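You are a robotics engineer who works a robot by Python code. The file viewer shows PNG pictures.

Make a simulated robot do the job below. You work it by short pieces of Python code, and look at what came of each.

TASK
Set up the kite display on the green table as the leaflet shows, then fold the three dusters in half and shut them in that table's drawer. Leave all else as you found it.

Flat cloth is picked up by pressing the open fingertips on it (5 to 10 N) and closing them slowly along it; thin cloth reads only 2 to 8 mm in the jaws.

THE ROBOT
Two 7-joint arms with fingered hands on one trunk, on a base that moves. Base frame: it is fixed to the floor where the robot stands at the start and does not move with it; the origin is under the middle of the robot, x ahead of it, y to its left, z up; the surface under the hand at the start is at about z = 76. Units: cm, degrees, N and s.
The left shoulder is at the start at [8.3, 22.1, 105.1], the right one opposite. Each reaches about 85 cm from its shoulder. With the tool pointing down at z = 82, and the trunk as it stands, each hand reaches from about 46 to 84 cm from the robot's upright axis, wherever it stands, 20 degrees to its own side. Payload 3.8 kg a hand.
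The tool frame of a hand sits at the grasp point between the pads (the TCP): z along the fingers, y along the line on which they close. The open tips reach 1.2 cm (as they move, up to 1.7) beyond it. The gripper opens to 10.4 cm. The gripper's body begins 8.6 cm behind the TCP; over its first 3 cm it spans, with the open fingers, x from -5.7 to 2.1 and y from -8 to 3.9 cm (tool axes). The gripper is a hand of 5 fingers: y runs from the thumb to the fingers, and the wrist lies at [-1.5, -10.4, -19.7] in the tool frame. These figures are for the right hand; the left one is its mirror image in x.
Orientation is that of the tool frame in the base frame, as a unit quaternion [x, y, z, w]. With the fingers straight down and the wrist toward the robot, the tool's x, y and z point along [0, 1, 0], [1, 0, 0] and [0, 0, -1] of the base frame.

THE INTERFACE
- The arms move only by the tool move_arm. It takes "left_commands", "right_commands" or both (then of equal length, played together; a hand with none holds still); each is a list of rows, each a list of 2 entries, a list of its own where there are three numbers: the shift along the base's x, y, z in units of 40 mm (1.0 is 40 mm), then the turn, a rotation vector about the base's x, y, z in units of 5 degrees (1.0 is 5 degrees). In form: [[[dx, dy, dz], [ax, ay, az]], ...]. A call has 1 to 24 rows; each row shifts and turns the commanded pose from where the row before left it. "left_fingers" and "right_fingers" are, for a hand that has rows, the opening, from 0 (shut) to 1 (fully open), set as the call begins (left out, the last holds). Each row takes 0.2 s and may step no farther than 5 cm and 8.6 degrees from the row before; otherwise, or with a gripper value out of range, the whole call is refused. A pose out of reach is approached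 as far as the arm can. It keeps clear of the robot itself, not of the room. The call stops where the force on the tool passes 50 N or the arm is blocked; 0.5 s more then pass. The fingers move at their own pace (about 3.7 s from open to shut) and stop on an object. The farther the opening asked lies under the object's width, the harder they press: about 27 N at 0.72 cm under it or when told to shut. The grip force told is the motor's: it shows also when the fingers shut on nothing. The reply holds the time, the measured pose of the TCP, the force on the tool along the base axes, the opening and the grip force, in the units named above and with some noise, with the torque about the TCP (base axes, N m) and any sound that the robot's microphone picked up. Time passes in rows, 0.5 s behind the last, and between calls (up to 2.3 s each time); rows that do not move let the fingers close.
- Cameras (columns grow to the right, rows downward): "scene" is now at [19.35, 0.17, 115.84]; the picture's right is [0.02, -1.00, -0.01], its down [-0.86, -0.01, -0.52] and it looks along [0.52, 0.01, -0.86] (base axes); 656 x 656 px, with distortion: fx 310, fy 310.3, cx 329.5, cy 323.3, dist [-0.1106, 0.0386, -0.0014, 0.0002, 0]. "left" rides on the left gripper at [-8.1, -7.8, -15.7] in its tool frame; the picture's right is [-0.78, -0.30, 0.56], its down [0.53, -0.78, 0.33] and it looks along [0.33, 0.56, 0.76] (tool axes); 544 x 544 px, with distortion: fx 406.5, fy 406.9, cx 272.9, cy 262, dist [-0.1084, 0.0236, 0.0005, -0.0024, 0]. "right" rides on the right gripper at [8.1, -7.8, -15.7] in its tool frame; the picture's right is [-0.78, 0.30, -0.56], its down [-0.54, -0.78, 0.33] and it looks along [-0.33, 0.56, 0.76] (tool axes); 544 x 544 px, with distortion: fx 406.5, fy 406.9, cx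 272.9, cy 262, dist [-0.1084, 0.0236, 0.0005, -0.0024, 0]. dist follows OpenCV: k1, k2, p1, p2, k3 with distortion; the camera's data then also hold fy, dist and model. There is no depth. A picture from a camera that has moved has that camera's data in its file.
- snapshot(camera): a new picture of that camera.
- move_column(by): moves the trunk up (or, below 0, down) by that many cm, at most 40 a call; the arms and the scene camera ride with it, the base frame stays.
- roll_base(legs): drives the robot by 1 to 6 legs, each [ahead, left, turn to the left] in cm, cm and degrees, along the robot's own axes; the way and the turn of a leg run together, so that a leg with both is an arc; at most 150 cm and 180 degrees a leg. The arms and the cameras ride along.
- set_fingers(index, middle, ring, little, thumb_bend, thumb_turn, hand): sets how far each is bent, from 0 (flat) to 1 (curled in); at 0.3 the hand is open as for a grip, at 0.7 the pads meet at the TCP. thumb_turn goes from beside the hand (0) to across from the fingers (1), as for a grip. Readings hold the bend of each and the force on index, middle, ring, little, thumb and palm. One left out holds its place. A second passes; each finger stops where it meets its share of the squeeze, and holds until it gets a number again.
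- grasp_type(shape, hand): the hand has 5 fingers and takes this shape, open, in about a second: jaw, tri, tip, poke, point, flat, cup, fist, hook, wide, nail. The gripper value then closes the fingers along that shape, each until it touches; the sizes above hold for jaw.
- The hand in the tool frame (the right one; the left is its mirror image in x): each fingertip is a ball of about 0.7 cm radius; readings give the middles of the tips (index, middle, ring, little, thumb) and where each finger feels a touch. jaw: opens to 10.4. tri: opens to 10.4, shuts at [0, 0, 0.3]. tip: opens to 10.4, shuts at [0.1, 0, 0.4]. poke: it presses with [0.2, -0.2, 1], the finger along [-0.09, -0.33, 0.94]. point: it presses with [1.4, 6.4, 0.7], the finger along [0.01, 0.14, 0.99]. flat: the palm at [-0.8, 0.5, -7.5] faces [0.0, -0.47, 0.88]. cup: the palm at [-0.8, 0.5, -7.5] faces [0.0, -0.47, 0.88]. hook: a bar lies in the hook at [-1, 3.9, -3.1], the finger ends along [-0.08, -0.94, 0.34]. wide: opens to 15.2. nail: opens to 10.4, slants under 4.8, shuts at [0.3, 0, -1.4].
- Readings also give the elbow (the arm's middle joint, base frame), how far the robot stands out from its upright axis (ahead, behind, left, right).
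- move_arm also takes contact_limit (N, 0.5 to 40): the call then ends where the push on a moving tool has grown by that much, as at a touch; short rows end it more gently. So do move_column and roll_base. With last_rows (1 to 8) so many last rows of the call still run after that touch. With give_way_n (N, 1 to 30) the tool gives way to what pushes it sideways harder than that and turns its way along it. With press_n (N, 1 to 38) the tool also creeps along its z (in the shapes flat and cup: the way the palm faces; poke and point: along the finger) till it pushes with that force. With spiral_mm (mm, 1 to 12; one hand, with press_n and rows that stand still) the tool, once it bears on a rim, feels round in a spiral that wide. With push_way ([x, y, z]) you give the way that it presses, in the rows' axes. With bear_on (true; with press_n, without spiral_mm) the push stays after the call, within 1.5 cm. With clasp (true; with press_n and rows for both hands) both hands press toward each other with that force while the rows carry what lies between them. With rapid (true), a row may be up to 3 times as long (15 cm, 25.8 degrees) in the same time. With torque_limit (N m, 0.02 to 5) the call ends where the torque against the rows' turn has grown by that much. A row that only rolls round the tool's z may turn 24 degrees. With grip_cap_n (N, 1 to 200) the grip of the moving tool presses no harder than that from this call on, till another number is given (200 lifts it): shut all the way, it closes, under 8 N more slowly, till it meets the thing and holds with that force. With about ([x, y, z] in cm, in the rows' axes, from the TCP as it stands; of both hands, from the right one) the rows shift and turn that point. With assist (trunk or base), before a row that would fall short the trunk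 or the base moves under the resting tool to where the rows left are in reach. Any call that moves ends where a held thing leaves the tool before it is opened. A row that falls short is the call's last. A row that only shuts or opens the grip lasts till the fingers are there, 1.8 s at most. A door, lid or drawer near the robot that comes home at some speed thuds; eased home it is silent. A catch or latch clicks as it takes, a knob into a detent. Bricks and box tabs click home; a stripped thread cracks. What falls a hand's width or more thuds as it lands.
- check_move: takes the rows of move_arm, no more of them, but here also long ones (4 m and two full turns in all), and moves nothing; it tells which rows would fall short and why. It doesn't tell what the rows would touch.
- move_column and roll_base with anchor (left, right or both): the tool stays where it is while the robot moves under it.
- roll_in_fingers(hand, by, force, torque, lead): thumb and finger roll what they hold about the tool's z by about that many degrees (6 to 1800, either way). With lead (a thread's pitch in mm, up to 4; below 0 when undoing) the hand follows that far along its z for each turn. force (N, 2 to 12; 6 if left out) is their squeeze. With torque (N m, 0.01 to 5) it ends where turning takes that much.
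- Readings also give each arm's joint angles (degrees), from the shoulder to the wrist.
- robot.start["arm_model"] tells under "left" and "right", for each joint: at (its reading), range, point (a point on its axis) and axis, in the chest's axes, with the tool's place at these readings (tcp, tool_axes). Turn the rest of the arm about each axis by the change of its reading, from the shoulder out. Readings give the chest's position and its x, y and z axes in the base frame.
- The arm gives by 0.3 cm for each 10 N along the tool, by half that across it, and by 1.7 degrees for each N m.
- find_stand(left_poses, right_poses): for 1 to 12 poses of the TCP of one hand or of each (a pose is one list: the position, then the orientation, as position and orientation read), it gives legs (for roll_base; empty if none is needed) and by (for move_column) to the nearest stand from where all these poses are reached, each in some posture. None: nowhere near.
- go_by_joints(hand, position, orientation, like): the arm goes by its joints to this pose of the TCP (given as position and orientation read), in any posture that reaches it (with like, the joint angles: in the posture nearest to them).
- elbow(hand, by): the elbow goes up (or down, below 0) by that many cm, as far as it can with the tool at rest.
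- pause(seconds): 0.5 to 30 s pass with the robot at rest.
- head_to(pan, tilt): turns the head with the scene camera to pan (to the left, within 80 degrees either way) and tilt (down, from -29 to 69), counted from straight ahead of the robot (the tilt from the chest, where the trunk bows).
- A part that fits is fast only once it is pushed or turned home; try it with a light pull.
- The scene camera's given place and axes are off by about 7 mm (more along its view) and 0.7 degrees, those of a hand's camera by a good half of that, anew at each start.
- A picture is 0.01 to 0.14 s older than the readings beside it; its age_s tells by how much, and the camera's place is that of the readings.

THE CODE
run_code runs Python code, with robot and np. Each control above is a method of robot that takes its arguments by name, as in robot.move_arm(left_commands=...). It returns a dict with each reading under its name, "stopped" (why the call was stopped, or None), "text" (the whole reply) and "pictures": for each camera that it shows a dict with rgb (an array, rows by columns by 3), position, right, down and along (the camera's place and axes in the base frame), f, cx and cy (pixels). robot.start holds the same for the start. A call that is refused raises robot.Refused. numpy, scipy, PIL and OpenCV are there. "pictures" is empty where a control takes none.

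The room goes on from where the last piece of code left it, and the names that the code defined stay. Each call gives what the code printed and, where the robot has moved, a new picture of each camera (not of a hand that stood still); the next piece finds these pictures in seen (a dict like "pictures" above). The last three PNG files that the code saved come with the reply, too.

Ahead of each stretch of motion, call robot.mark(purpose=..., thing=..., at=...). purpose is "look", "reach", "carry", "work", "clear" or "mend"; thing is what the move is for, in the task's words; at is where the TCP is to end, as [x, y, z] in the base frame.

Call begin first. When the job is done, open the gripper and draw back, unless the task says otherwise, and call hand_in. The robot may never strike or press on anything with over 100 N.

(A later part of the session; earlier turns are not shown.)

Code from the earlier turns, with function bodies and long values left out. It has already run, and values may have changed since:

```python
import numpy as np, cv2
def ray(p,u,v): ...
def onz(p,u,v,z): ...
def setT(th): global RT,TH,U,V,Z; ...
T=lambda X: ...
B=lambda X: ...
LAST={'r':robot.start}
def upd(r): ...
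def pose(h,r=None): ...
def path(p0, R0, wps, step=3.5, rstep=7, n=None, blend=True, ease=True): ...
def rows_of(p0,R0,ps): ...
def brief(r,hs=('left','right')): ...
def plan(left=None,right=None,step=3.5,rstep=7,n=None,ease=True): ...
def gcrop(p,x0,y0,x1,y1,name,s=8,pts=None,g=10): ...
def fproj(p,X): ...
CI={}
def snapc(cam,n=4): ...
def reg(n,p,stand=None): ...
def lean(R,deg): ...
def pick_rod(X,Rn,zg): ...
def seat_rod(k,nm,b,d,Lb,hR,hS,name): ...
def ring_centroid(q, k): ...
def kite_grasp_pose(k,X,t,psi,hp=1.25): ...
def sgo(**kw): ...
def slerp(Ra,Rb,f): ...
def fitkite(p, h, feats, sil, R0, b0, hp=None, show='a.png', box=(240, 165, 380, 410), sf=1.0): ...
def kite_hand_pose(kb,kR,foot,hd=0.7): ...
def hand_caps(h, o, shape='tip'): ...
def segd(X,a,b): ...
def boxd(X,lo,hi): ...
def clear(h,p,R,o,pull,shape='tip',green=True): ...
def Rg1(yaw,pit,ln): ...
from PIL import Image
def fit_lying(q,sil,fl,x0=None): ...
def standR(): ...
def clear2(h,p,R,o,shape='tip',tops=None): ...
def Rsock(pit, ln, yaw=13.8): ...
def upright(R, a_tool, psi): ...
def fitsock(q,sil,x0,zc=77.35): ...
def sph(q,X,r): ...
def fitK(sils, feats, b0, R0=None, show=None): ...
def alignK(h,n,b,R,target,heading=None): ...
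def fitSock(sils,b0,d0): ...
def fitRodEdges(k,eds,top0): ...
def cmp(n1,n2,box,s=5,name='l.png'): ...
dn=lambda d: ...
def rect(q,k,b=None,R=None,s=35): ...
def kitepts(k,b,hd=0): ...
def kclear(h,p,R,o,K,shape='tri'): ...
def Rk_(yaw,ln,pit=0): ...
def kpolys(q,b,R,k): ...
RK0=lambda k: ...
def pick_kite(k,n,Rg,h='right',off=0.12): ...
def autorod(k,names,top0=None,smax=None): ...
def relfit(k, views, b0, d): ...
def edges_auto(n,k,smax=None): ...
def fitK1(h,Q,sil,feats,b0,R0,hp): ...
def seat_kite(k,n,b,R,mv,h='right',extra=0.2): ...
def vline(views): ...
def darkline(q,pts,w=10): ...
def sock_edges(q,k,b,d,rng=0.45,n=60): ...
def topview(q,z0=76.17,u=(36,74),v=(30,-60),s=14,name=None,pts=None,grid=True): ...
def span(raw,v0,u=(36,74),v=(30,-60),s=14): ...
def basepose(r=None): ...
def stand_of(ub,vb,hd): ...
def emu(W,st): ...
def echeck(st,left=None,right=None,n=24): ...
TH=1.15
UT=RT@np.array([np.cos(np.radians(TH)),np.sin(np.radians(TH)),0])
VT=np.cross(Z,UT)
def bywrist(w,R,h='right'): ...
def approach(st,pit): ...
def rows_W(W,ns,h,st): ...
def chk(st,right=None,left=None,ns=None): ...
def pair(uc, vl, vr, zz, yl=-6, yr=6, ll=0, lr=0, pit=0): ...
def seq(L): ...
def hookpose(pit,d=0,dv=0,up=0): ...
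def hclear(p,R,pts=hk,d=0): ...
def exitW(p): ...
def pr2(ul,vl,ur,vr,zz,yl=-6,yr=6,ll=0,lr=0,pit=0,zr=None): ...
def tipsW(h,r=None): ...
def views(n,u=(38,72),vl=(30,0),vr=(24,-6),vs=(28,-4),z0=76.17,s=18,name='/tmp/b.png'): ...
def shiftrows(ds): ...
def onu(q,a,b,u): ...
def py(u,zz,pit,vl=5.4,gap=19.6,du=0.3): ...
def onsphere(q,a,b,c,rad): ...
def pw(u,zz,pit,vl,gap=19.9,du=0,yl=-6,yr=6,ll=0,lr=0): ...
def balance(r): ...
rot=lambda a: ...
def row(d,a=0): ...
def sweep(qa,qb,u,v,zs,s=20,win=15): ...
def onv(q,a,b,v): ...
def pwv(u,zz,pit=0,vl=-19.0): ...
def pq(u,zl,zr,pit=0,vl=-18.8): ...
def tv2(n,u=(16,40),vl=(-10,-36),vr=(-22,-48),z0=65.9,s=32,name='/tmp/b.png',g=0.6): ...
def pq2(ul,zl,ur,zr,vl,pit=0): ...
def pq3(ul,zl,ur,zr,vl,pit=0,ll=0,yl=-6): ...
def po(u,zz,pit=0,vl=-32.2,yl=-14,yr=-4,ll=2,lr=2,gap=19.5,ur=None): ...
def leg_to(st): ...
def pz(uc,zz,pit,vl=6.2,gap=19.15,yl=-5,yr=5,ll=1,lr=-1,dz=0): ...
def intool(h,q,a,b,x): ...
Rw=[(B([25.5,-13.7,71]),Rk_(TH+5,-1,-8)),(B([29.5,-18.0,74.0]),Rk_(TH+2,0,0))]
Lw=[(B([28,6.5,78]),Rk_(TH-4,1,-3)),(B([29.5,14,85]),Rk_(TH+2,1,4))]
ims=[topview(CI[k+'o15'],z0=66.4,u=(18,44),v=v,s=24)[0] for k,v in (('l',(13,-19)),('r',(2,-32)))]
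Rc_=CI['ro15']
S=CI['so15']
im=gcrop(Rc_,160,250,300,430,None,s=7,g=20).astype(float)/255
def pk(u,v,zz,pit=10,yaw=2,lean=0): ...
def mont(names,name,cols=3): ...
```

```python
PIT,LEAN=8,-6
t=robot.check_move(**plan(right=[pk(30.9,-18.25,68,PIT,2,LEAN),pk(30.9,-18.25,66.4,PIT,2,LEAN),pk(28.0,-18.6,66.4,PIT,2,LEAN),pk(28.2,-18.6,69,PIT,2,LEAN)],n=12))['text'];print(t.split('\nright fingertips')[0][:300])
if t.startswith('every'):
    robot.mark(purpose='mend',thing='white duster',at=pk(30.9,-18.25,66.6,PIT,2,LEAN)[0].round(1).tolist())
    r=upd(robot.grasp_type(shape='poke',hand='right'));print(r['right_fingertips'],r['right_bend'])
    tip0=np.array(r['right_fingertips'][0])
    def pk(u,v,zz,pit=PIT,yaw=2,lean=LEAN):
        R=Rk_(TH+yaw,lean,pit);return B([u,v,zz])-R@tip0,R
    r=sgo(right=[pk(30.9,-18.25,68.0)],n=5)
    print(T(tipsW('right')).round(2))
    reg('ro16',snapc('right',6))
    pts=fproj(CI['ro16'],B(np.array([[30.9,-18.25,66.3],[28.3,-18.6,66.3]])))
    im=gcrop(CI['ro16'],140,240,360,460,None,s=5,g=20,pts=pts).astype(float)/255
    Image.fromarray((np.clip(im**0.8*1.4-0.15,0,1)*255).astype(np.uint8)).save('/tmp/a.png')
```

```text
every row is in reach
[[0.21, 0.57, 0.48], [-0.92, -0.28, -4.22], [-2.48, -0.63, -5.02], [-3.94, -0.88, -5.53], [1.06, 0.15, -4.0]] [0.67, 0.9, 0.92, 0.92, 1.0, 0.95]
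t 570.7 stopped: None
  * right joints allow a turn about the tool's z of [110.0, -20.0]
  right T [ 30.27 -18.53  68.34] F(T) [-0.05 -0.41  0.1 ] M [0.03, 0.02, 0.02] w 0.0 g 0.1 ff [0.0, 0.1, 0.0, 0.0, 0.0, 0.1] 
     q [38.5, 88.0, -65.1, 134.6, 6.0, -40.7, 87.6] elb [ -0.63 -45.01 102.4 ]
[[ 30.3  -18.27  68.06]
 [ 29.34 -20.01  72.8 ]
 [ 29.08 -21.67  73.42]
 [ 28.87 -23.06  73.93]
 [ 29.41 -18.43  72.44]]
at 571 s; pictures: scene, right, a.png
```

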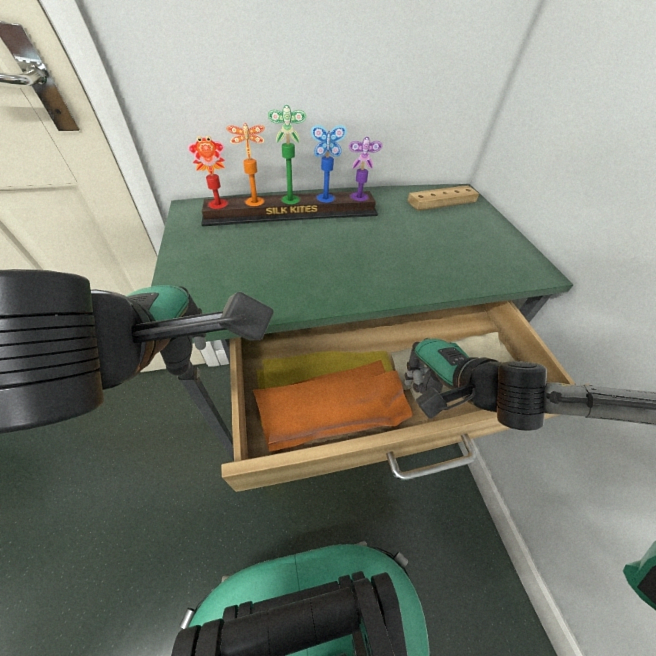

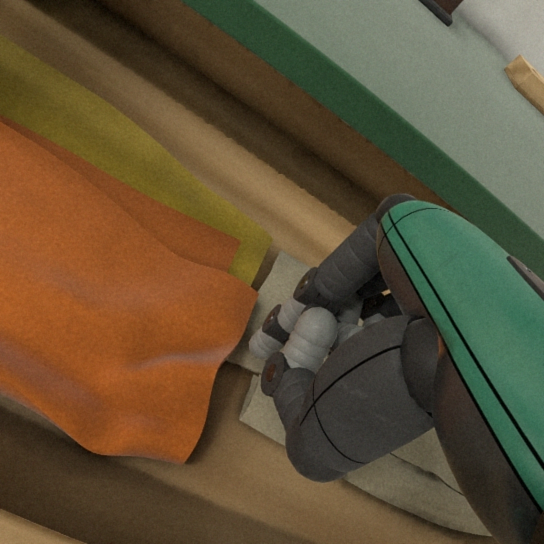

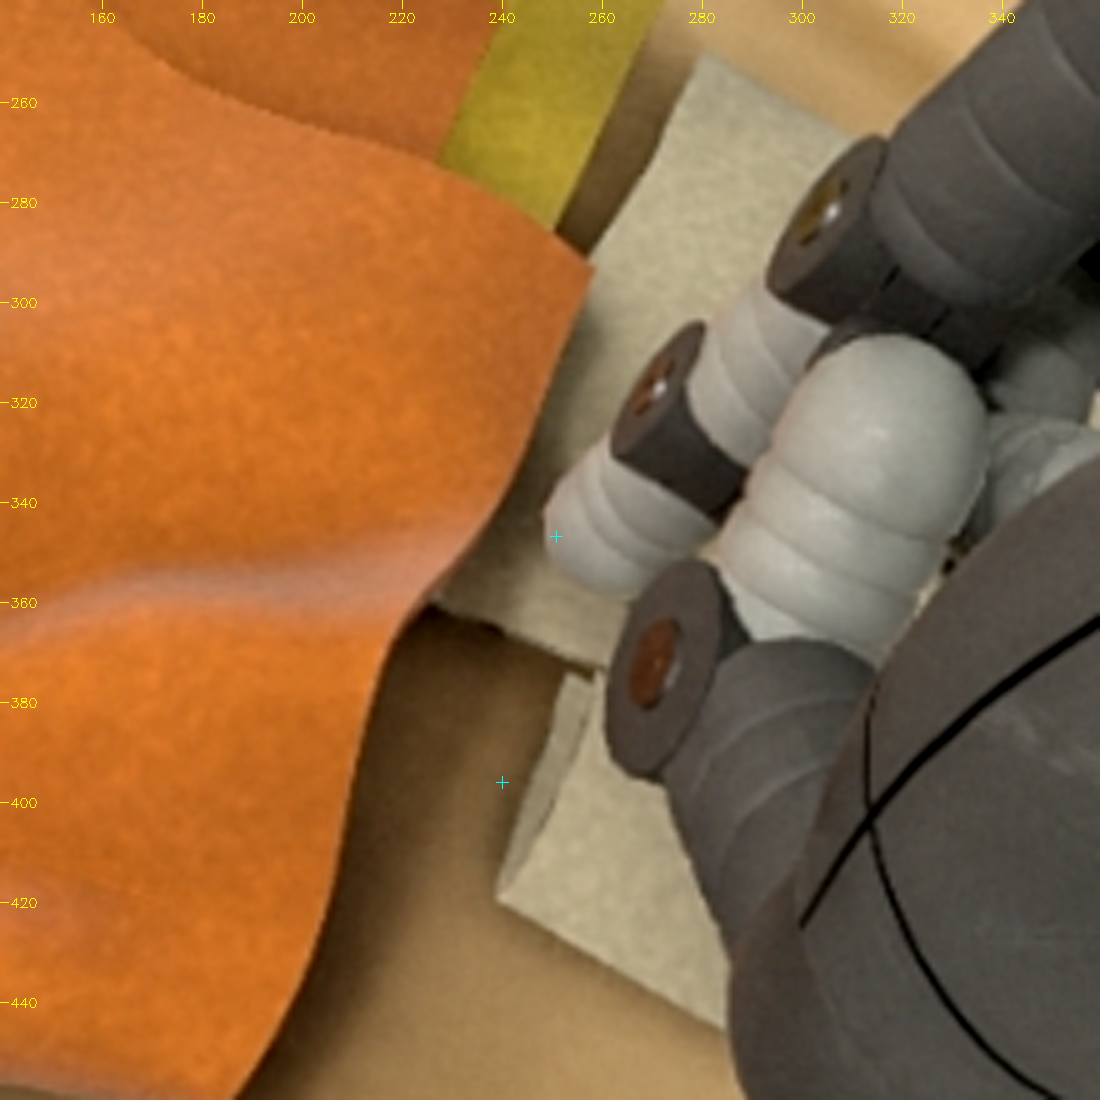

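```python
tip0=np.array(LAST['r']['right_fingertips'][0]);print(tip0)
r=sgo(right=[pk(30.8,-18.3,67.3)],n=2,ease=False)
r=upd(robot.move_arm(right_commands=shiftrows([-Z*0.3]*4),contact_limit=1.5));brief(r,['right']);print(T(tipsW('right'))[0])
reg('ro17',snapc('right',4))
im=gcrop(CI['ro17'],140,240,360,460,None,s=5,g=20).astype(float)/255
Image.fromarray((np.clip(im**0.8*1.4-0.15,0,1)*255).astype(np.uint8)).save('/tmp/a.png')
```

```text
[0.23 0.   0.31]
t 571.3 stopped: None
  * right joints allow a turn about the tool's z of [120.0, -20.0]
  right T [ 30.81 -18.56  67.58] F(T) [-0.09  0.04  0.2 ] M [-0.03, 0.01, -0.01] w 0.0 g 0.1 ff [0.0, 0.0, 0.0, 0.0, 0.0, 0.1] 
     q [38.1, 86.3, -65.3, 132.8, 4.5, -40.4, 87.8] elb [ -0.38 -44.89 101.58]
t 572.9 stopped: stopped in row 4 (right hand): the force on the tool changed by as much as was asked; the commanded pose now lies on the row's line, as far along as the tool got
  * right joints allow a turn about the tool's z of [120.0, -20.0]
  * stopped in row 4 (right hand) the force on the tool changed by as much as was asked; the commanded pose now lies on the row's line, as far along as the tool got
  right T [ 30.81 -18.56  66.53] F(T) [0.  0.  1.1] M [-0.01, 0.0, 0.01] w 0.0 g 0.1 ff [0.1, 0.0, 0.0, 0.0, 0.1, 0.0] 
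     q [37.2, 85.0, -65.7, 131.3, 2.5, -40.1, 88.6] elb [ -0.2  -44.74 100.92]
[ 30.73 -18.21  66.33]
at 573 s; pictures: scene, right, a.png
```

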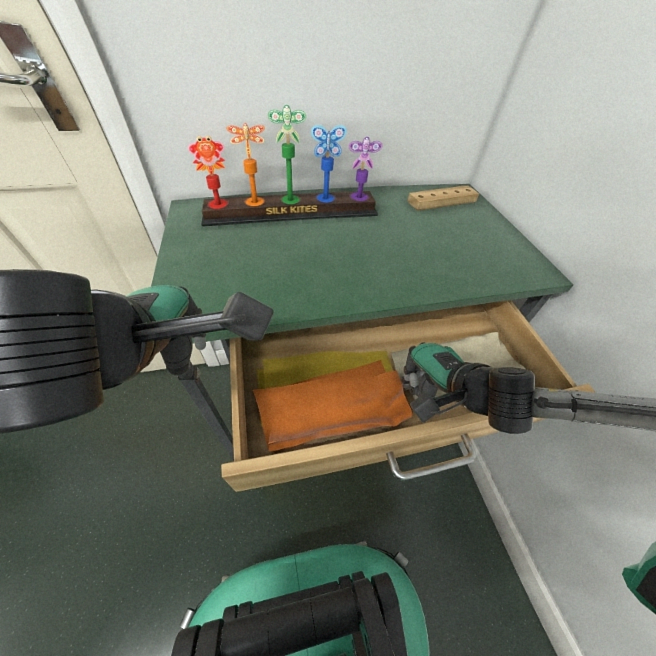

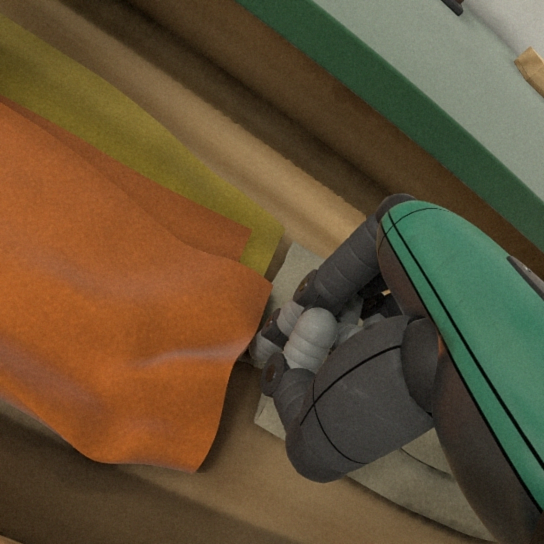

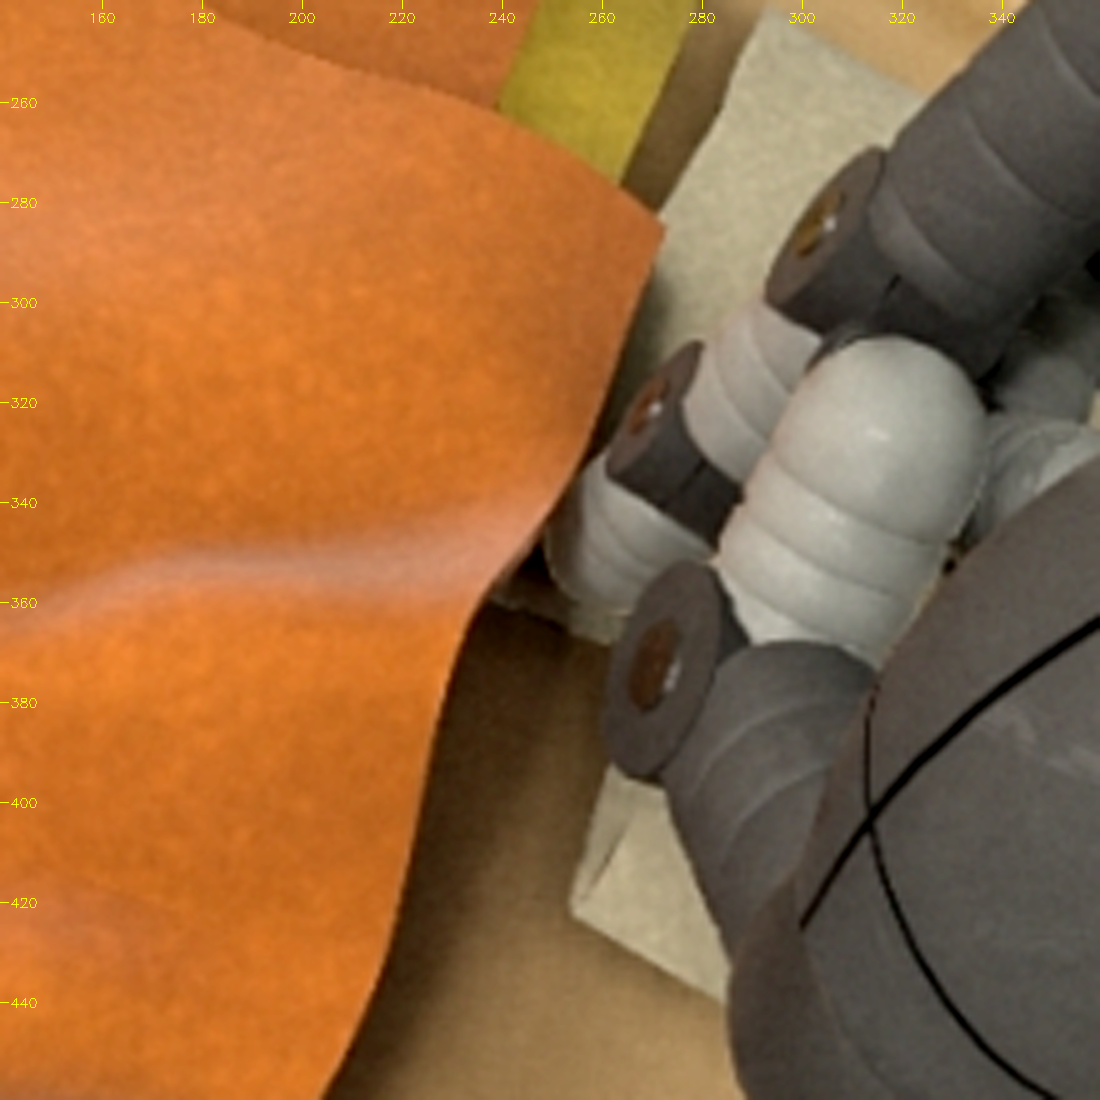

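```python
robot.mark(purpose='work',thing='white duster',at=pk(28.35,-18.4,66.35)[0].round(1).tolist())
d=-UT*2.4-VT*0.2
r=upd(robot.move_arm(right_commands=shiftrows([d*f for f in(0.08,0.17,0.2,0.2,0.2,0.15)]),press_n=2,push_way=[0,0,-1]));brief(r,['right']);print(T(tipsW('right'))[0])
reg('ro18',snapc('right',4));reg('so18',snapc('scene',6))
im=gcrop(CI['ro18'],140,200,400,460,None,s=4,g=20).astype(float)/255
Image.fromarray((np.clip(im**0.8*1.4-0.15,0,1)*255).astype(np.uint8)).save('/tmp/a.png')
ims=[topview(CI[k],z0=66.2,u=(22,42),v=(-12,-46),s=24)[0] for k in('ro17','ro18')]
im=np.hstack(ims).astype(float)/255;Image.fromarray((np.clip(im**0.7*1.3-0.1,0,1)*255).astype(np.uint8)).save('/tmp/b.png')
```

```text
t 574.6 stopped: None
  * right joints allow a turn about the tool's z of [110.0, -30.0]
  right T [ 28.43 -18.81  66.6 ] F(T) [ 1.13 -0.12  4.3 ] M [0.02, -0.02, 0.01] w 0.0 g 0.1 ff [0.1, 0.0, 0.0, 0.1, 0.0, 0.1] 
     q [34.6, 88.6, -66.9, 134.7, -3.6, -40.2, 94.4] elb [ -1.09 -45.03 102.4 ]
[ 28.84 -18.54  66.33]
at 575 s; pictures: scene, right, a.png, b.png
```

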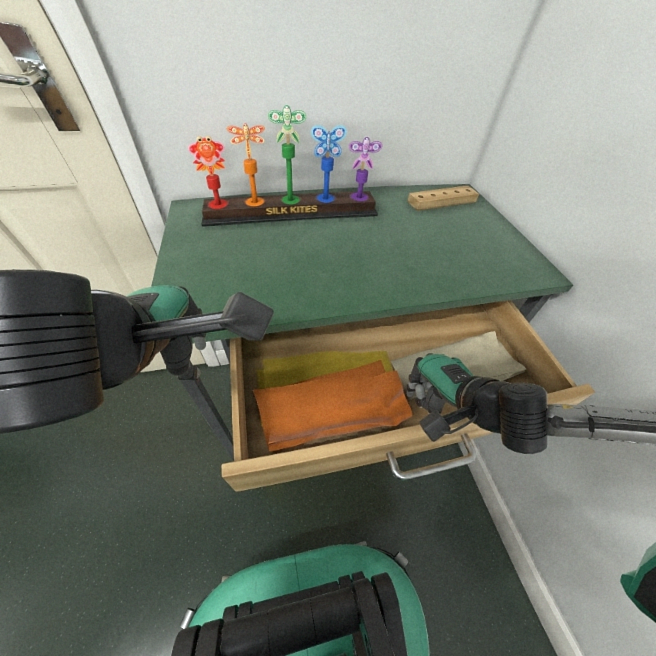

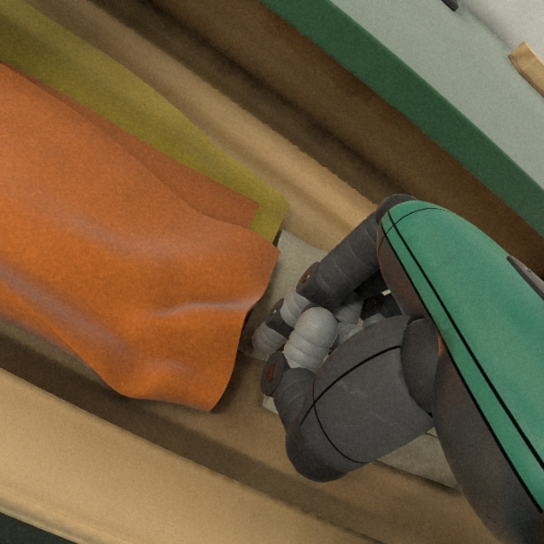

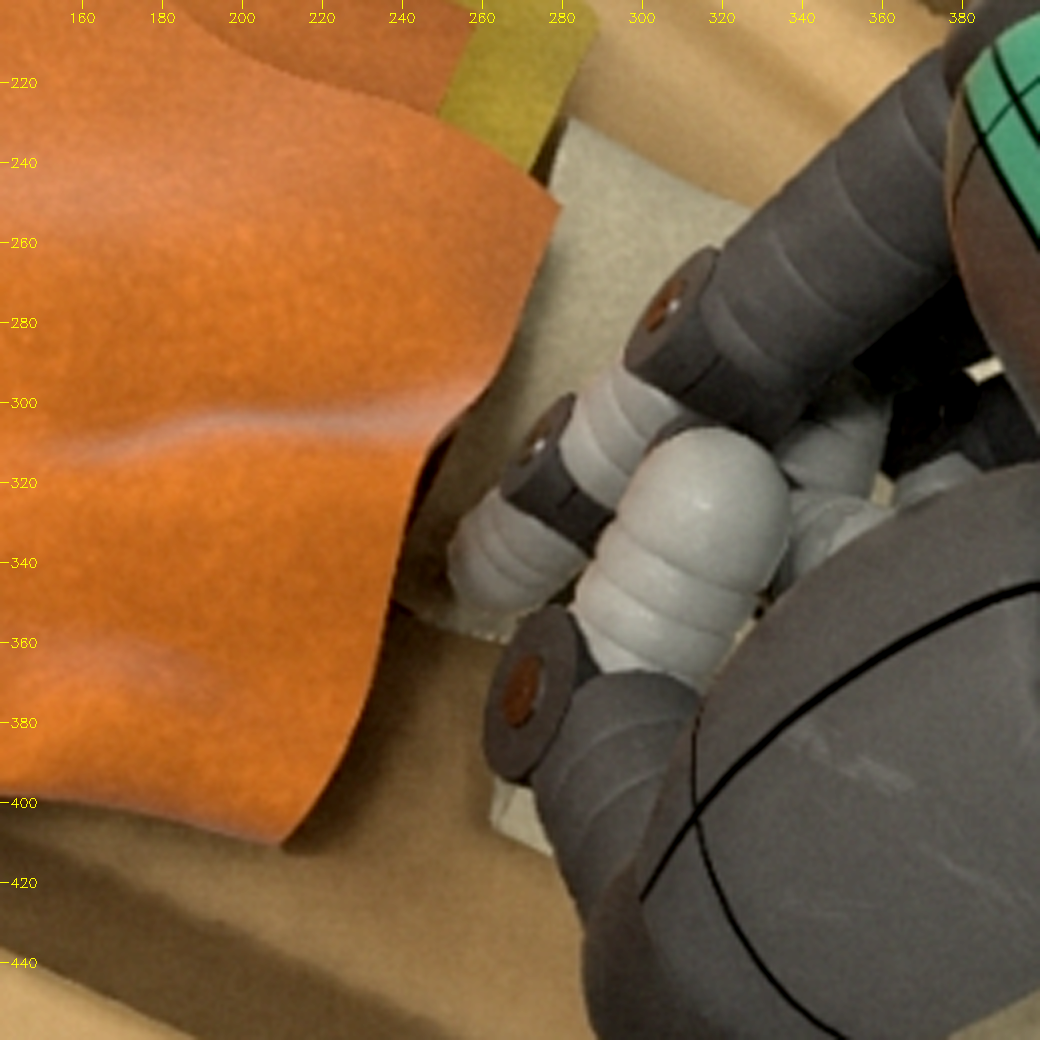

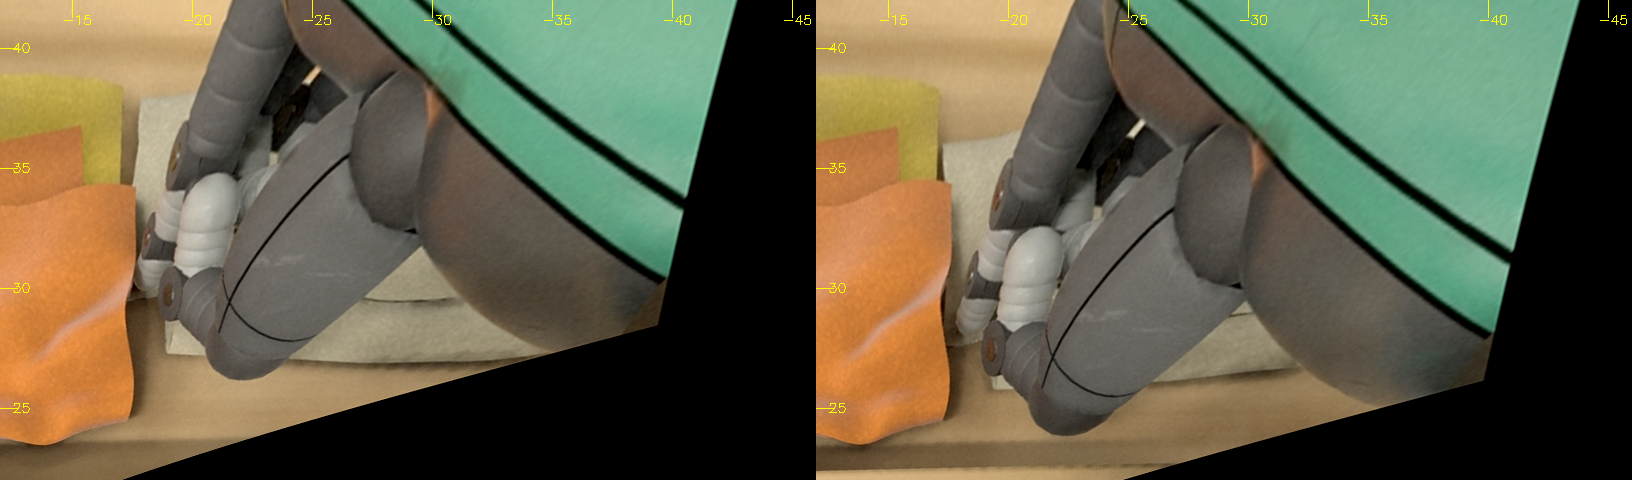

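```python
def face(v,d=0): return 41.85-0.02*(v+17)-d     # u of the drawer's outer face, d open
print(T(LAST['r']['chest position']),LAST['r']['trunk travel left (down, up)'])
tip0=np.array([0.23,0,0.31])
def ft(u,v,zz,pit,yaw,lean=0):
    R=Rk_(TH+yaw,lean,pit);return B([u,v,zz])-R@tip0,R
VP=-30.0
cands={}
for yaw,pit,lean in[(15,55,0),(25,50,0),(20,55,-10),(30,50,-10),(10,60,-15)]:
    Wp=[ft(28.8,-19,69.5,5,4,-6),ft(28,-25,76.5,8,yaw*.8,-10),ft(18,-30,77.5,25,yaw,lean-5),ft(15.5,VP,73.5,pit-8,yaw,lean),ft(17.3,VP,70.3,pit,yaw,lean),ft(30,VP,70.3,pit,yaw*.6,lean*.6),ft(face(VP)-0.4,VP,70.3,pit,yaw*.3,lean*.3)]
    cands[(yaw,pit,lean)]=Wp
    t=robot.check_move(**plan(right=Wp,n=24,ease=False))['text'];print(yaw,pit,lean,t.split('\nright fingertips')[0][:400])
```

```text
[ -8.56   5.98 106.29] [-14.2, 31.4]
15 55 0 every row is in reach
25 50 0 every row is in reach
20 55 -10 every row is in reach
30 50 -10 every row is in reach
10 60 -15 every row is in reach
at 575 s; pictures: scene
```

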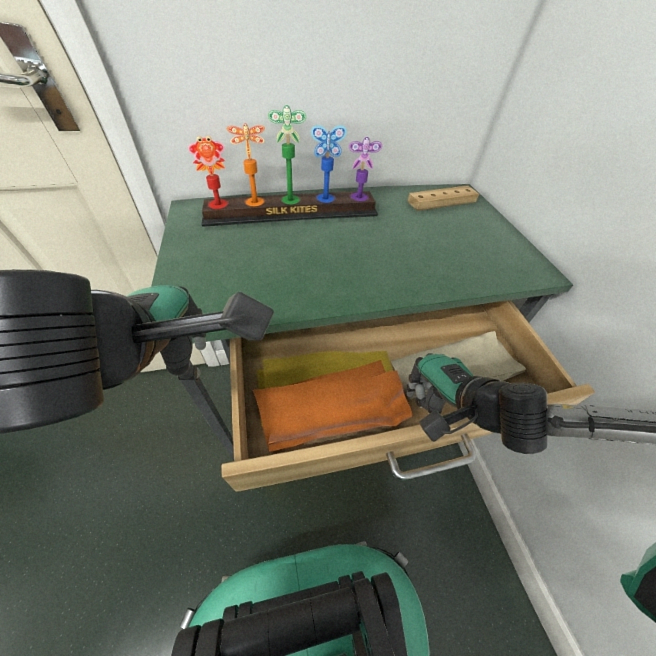

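```python
yaw,pit,lean=20,55,-10
Wp=cands[(yaw,pit,lean)]
robot.mark(purpose='clear',thing='white duster',at=Wp[1][0].round(1).tolist())
r=sgo(right=[ft(28.9,-18.6,68.3,7,2,-6),ft(28.6,-20.5,72,6,7,-7),Wp[1]],n=7)
reg('ro19',snapc('right',6));reg('so19',snapc('scene',8))
ims=[topview(CI[k],z0=66.2,u=(20,44),v=(-12,-46),s=24)[0] for k in('ro19','so19')]
im=np.hstack(ims).astype(float)/255;Image.fromarray((np.clip(im**0.7*1.3-0.1,0,1)*255).astype(np.uint8)).save('/tmp/b.png')
```

```text
t 576.5 stopped: None
  * right joints allow a turn about the tool's z of [40.0, -290.0]
  right T [ 28.   -25.24  76.68] F(T) [ 0.09 -0.04 -0.3 ] M [0.03, 0.01, 0.0] w 0.0 g 0.0 ff [0.1, 0.0, 0.1, 0.0, 0.1, 0.0] 
     q [31.2, 118.1, -54.4, 134.1, 27.5, -0.6, 74.3] elb [ -4.99 -42.97 116.89]
at 576 s; pictures: scene, right, b.png
```

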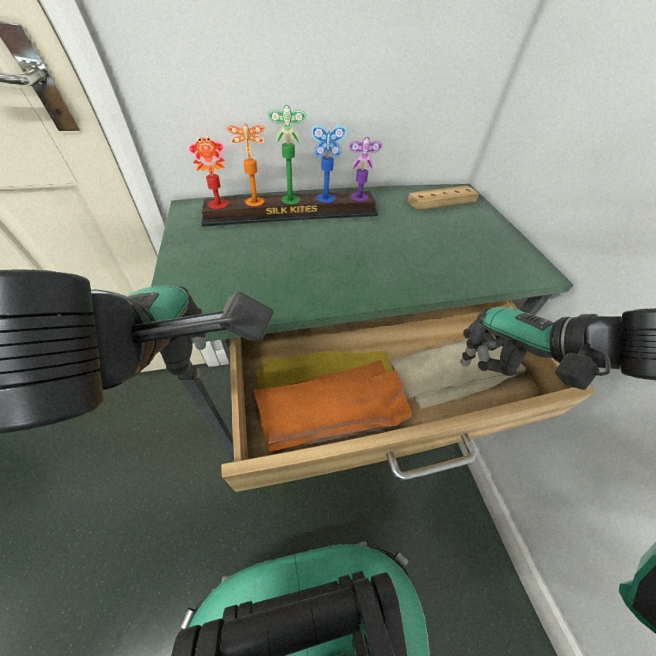

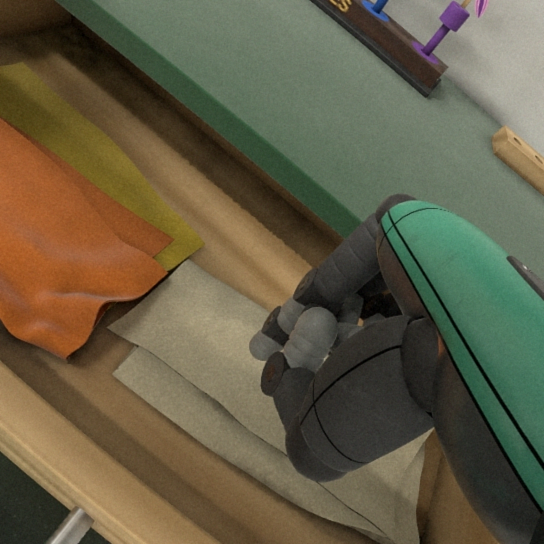

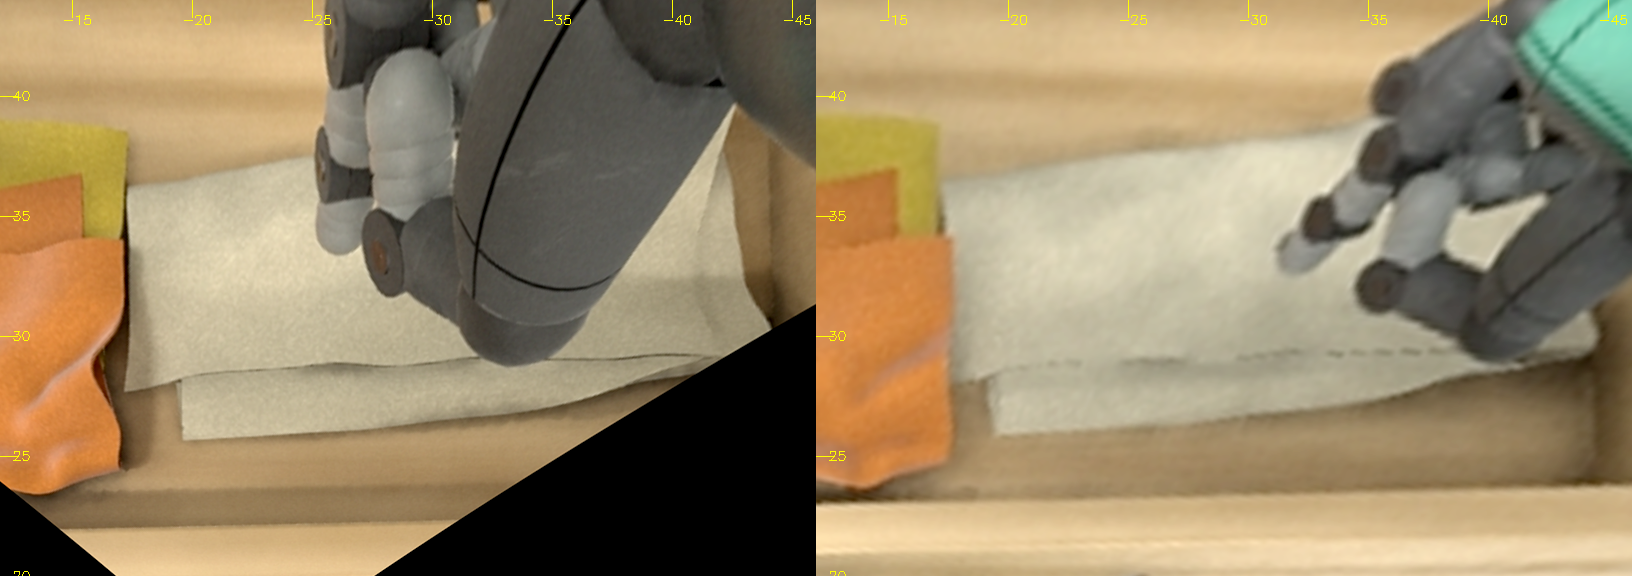

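```python
print(face(VP,22.7))
W2=[Wp[2],Wp[3],ft(17.3,VP,70.3,pit,yaw,lean)]
P=path(*pose('right'),W2,3.5,7)
pts=np.array([[0.23,0,0.31,0.8],[0.4,1.0,-2,0.9],[0.6,2.6,-4.5,1.1],[1.06,0.15,-4,0.9],[0.8,-2,-3,1.1],[0,-3.8,-6,1.4],[-3.9,-0.9,-5.5,0.8],[-3.9,2,-4,1],[-1,2,-3,1],[8.1,-7.8,-15.7,3]])
for p,R in P:
    X=T(p+pts[:,:3]@R.T);fu=np.array([face(v,22.7) for v in X[:,1]])
    du=np.maximum(np.maximum(fu-X[:,0],X[:,0]-fu-1.7),0);dz=np.maximum(X[:,2]-73.7,0);pan=np.hypot(du,dz)-pts[:,3]
    hb=np.sqrt(np.maximum(np.maximum(15.3-X[:,0],X[:,0]-19.3),0)**2+np.maximum(-24.2-X[:,1],0)**2+(X[:,2]-68.45)**2)-0.6-pts[:,3]
    print(T(p).round(1),pan.min().round(1),hb.min().round(1))
robot.mark(purpose='reach',thing='drawer',at=W2[-1][0].round(1).tolist())
r=sgo(right=W2,step=3.5,rstep=7)
reg('ro20',snapc('right',4));reg('so20',snapc('scene',8))
topview(CI['so20'],z0=66.2,u=(14,46),v=(14,-48),s=24,name='/tmp/b.png')
```

```text
19.41
[ 26.5 -26.   76.8] 5.4 9.6
[ 23.6 -27.5  77.1] 3.3 8.5
[ 20.6 -29.   77.4] 2.7 8.5
[ 17.9 -30.3  77.6] 3.2 9.2
[ 17.2 -30.3  76.4] 2.5 8.3
[ 16.4 -30.3  75.2] 2.4 7.4
[ 15.6 -30.3  74. ] 2.9 6.5
[ 16.5 -30.3  71.8] 2.1 5.2
[ 17.2 -30.3  70.5] 1.1 4.7
t 578.9 stopped: None
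  * right joints allow a turn about the tool's z of [110.0, -200.0]
  right T [ 17.14 -30.41  70.44] F(T) [-0.45 -0.04  0.5 ] M [-0.04, 0.01, -0.03] w 0.0 g 0.1 ff [0.0, 0.1, 0.0, 0.0, 0.0, 0.0] 
     q [84.9, 103.0, -148.0, 105.6, 52.5, 75.6, 4.7] elb [ -9.   -44.95 104.8 ]
at 579 s; pictures: scene, right, b.png
```

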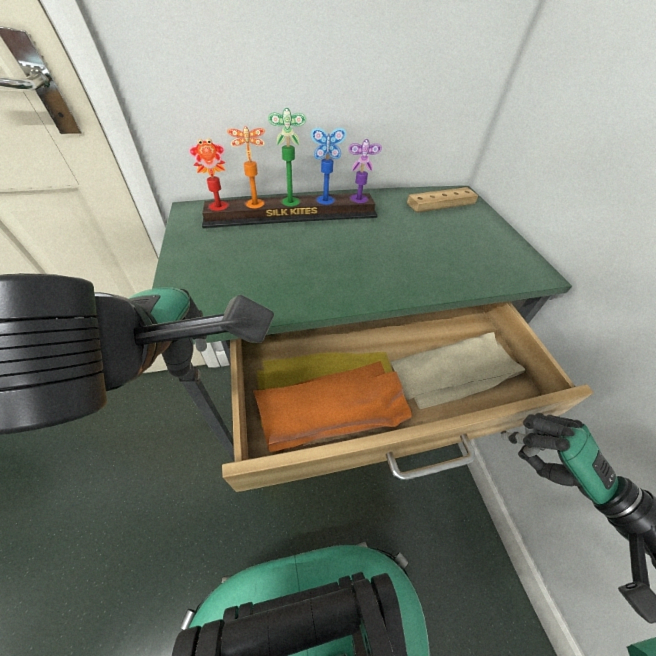

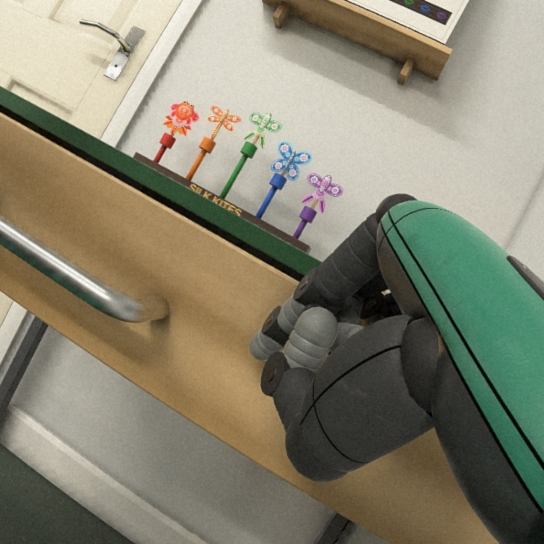

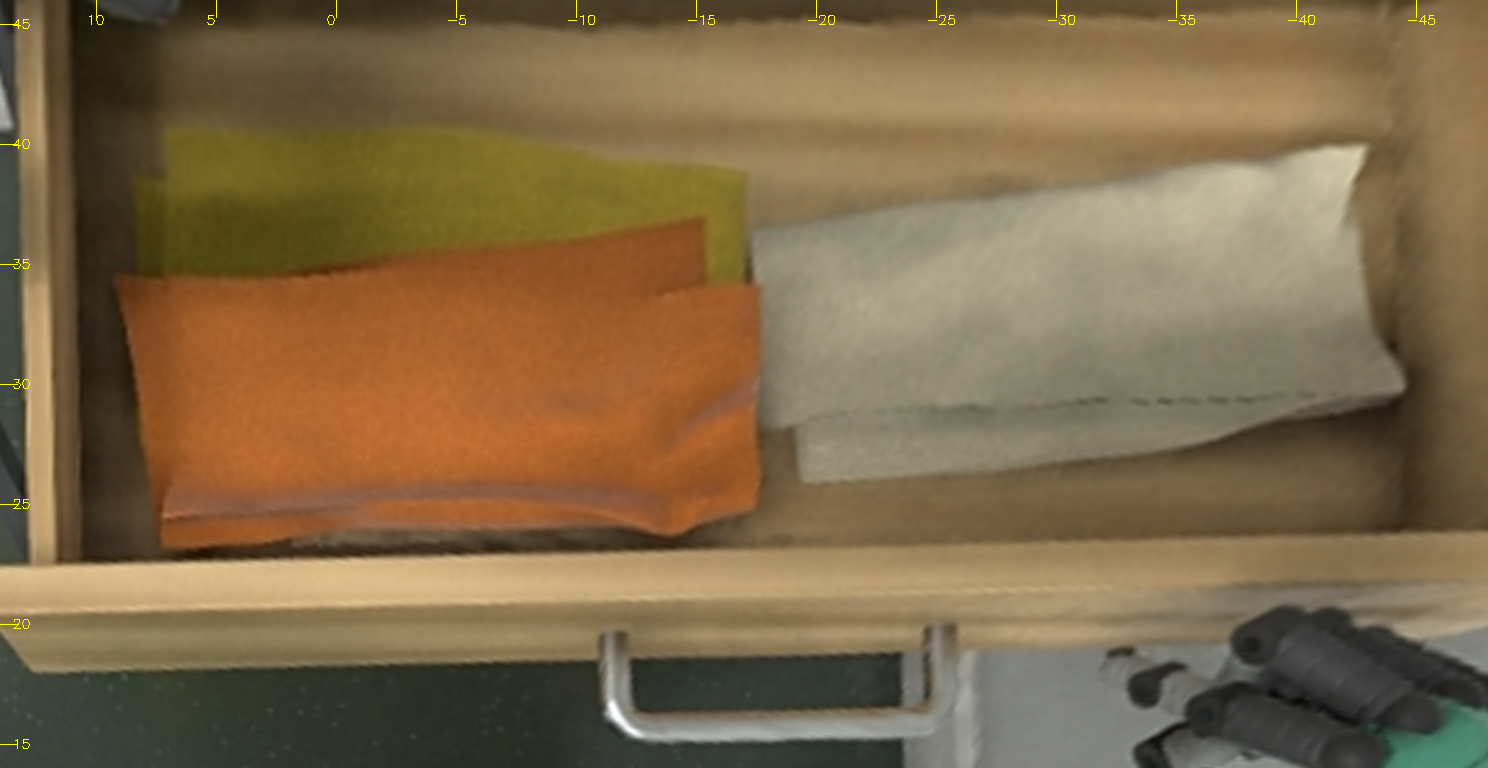

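```python
u_end=face(VP)-0.7
W3=[ft(19.0,VP,70.2,56,18,-9),ft(28,VP-0.2,69.7,65,8,-5),ft(u_end-3.0,VP-0.4,69.3,72,0,0)]
p0,R0=pose('right')
P=path(p0,R0,[W3[0]],n=2,ease=False)+path(*W3[0],W3[1:],n=13)
rows=rows_of(p0,R0,P)
last=shiftrows([UT*0.5]*9)
t=robot.check_move(right_commands=rows+last)['text'];print(t[:300])
if t.startswith('every'):
    robot.mark(purpose='work',thing='drawer',at=ft(u_end,VP-0.4,69.3,72,0,0)[0].round(1).tolist())
    r=upd(robot.move_arm(right_commands=rows));brief(r,['right']);print(T(tipsW('right'))[0])
    if not r['stopped']:
        r=upd(robot.move_arm(right_commands=last,contact_limit=6));brief(r,['right']);print(T(tipsW('right'))[0],u_end)
    reg('ro21',snapc('right',4));reg('so21',snapc('scene',8))
    gcrop(CI['so21'],130,260,600,400,'/tmp/a.png',s=3,g=20)
```

```text
every row is in reach
right fingertips at the last pose, as now bent (base frame): [[51.1, -12.5, 69.2], [47.0, -15.4, 70.4], [46.8, -17.2, 70.4], [46.6, -18.7, 70.4], [47.0, -13.8, 70.3]]
t 582.3 stopped: None
  * right_touch [[0.42, 0.53, 1.12], None, None, None, None]
  * right joints allow a turn about the tool's z of [110.0, -120.0]
  right T [ 38.1  -30.65  69.31] F(T) [-2.86  0.37 -0.4 ] M [-0.04, 0.09, -0.03] w 0.0 g 0.1 ff [2.5, 0.0, 0.1, 0.0, 0.0, 0.0] 
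     q [61.3, 68.3, -115.2, 91.5, 100.3, 89.4, -21.2] elb [  5.35 -41.88  95.31]
[ 38.51 -30.47  69.45]
t 584.5 stopped: stopped in row 8 (right hand): the force on the tool changed by as much as was asked; the commanded pose now lies on the row's line, as far along as the tool got
  * right_touch [[0.53, 0.22, 0.98], None, None, None, None]
  * right joints allow a turn about the tool's z of [100.0, -120.0]
  * heard click
  * stopped in row 8 (right hand) the force on the tool changed by as much as was asked; the commanded pose now lies on the row's line, as far along as the tool got
  right T [ 41.01 -30.48  69.34] F(T) [-2.08  0.17  0.8 ] M [-0.05, 0.12, -0.02] w 0.0 g 0.1 ff [2.3, 0.0, 0.0, 0.1, 0.0, 0.1] 
     q [62.0, 65.9, -112.8, 87.8, 101.5, 86.0, -20.2] elb [  6.37 -41.31  94.69]
[ 41.13 -30.14  69.12] 41.41
at 584 s; pictures: scene, right, a.png
```

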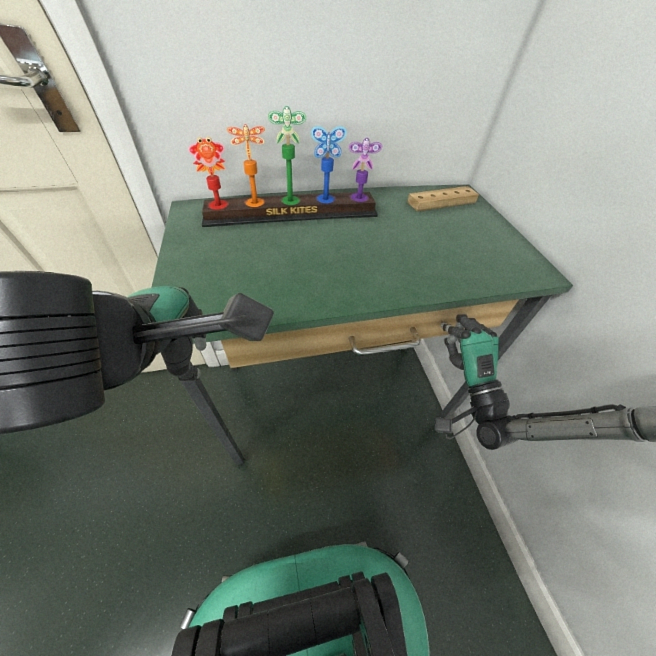

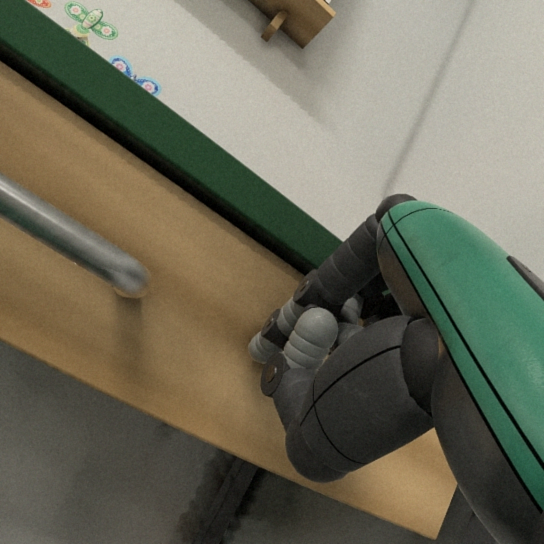

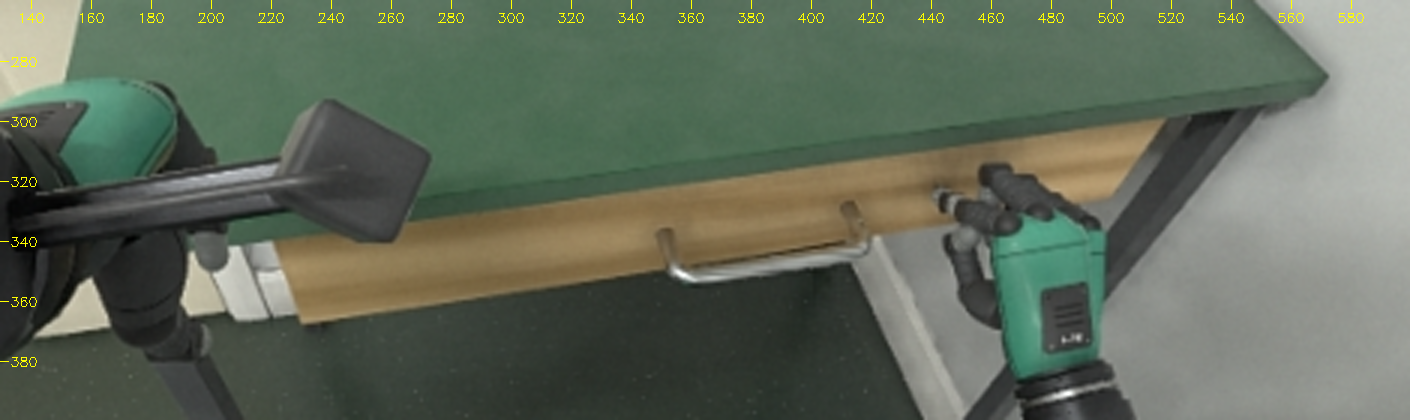

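```python
print([k for k in CI if k[0]=='s'][:60])
ims=[topview(CI[k],z0=68.45,u=(32,50),v=(20,-60),s=20)[0] for k in('s3','s4','so21') if k in CI]
Image.fromarray(np.vstack(ims)).save('/tmp/b.png')
for k in('s3','s4','so21'):
    if k in CI: print(k,T(ray(CI[k],300,300)[0]).round(1))
```

```text
['s0', 's1', 's2', 's3', 's5', 's7', 's14', 's15', 's16', 's18', 's19', 's20', 's21', 's22', 's23', 's24', 's25', 's26', 's27', 's28', 's29', 's30', 's31', 's32', 's33', 's34', 's35', 's36', 's37', 's38', 's39', 's40', 's41', 's42', 's44', 's45', 's46', 's47', 's48', 'sh1', 'sh2', 'sh3', 'sh4', 's49', 's50', 's51', 's52', 's53', 's54', 's55', 's56', 's57', 's58', 's59', 's60', 's61', 's62', 's63', 's64', 's65']
s3 [  7.3   3.4 116.3]
s4 [  7.3   3.4 116.3]
so21 [  6.8   3.4 116.3]
at 584 s; pictures: b.png
```

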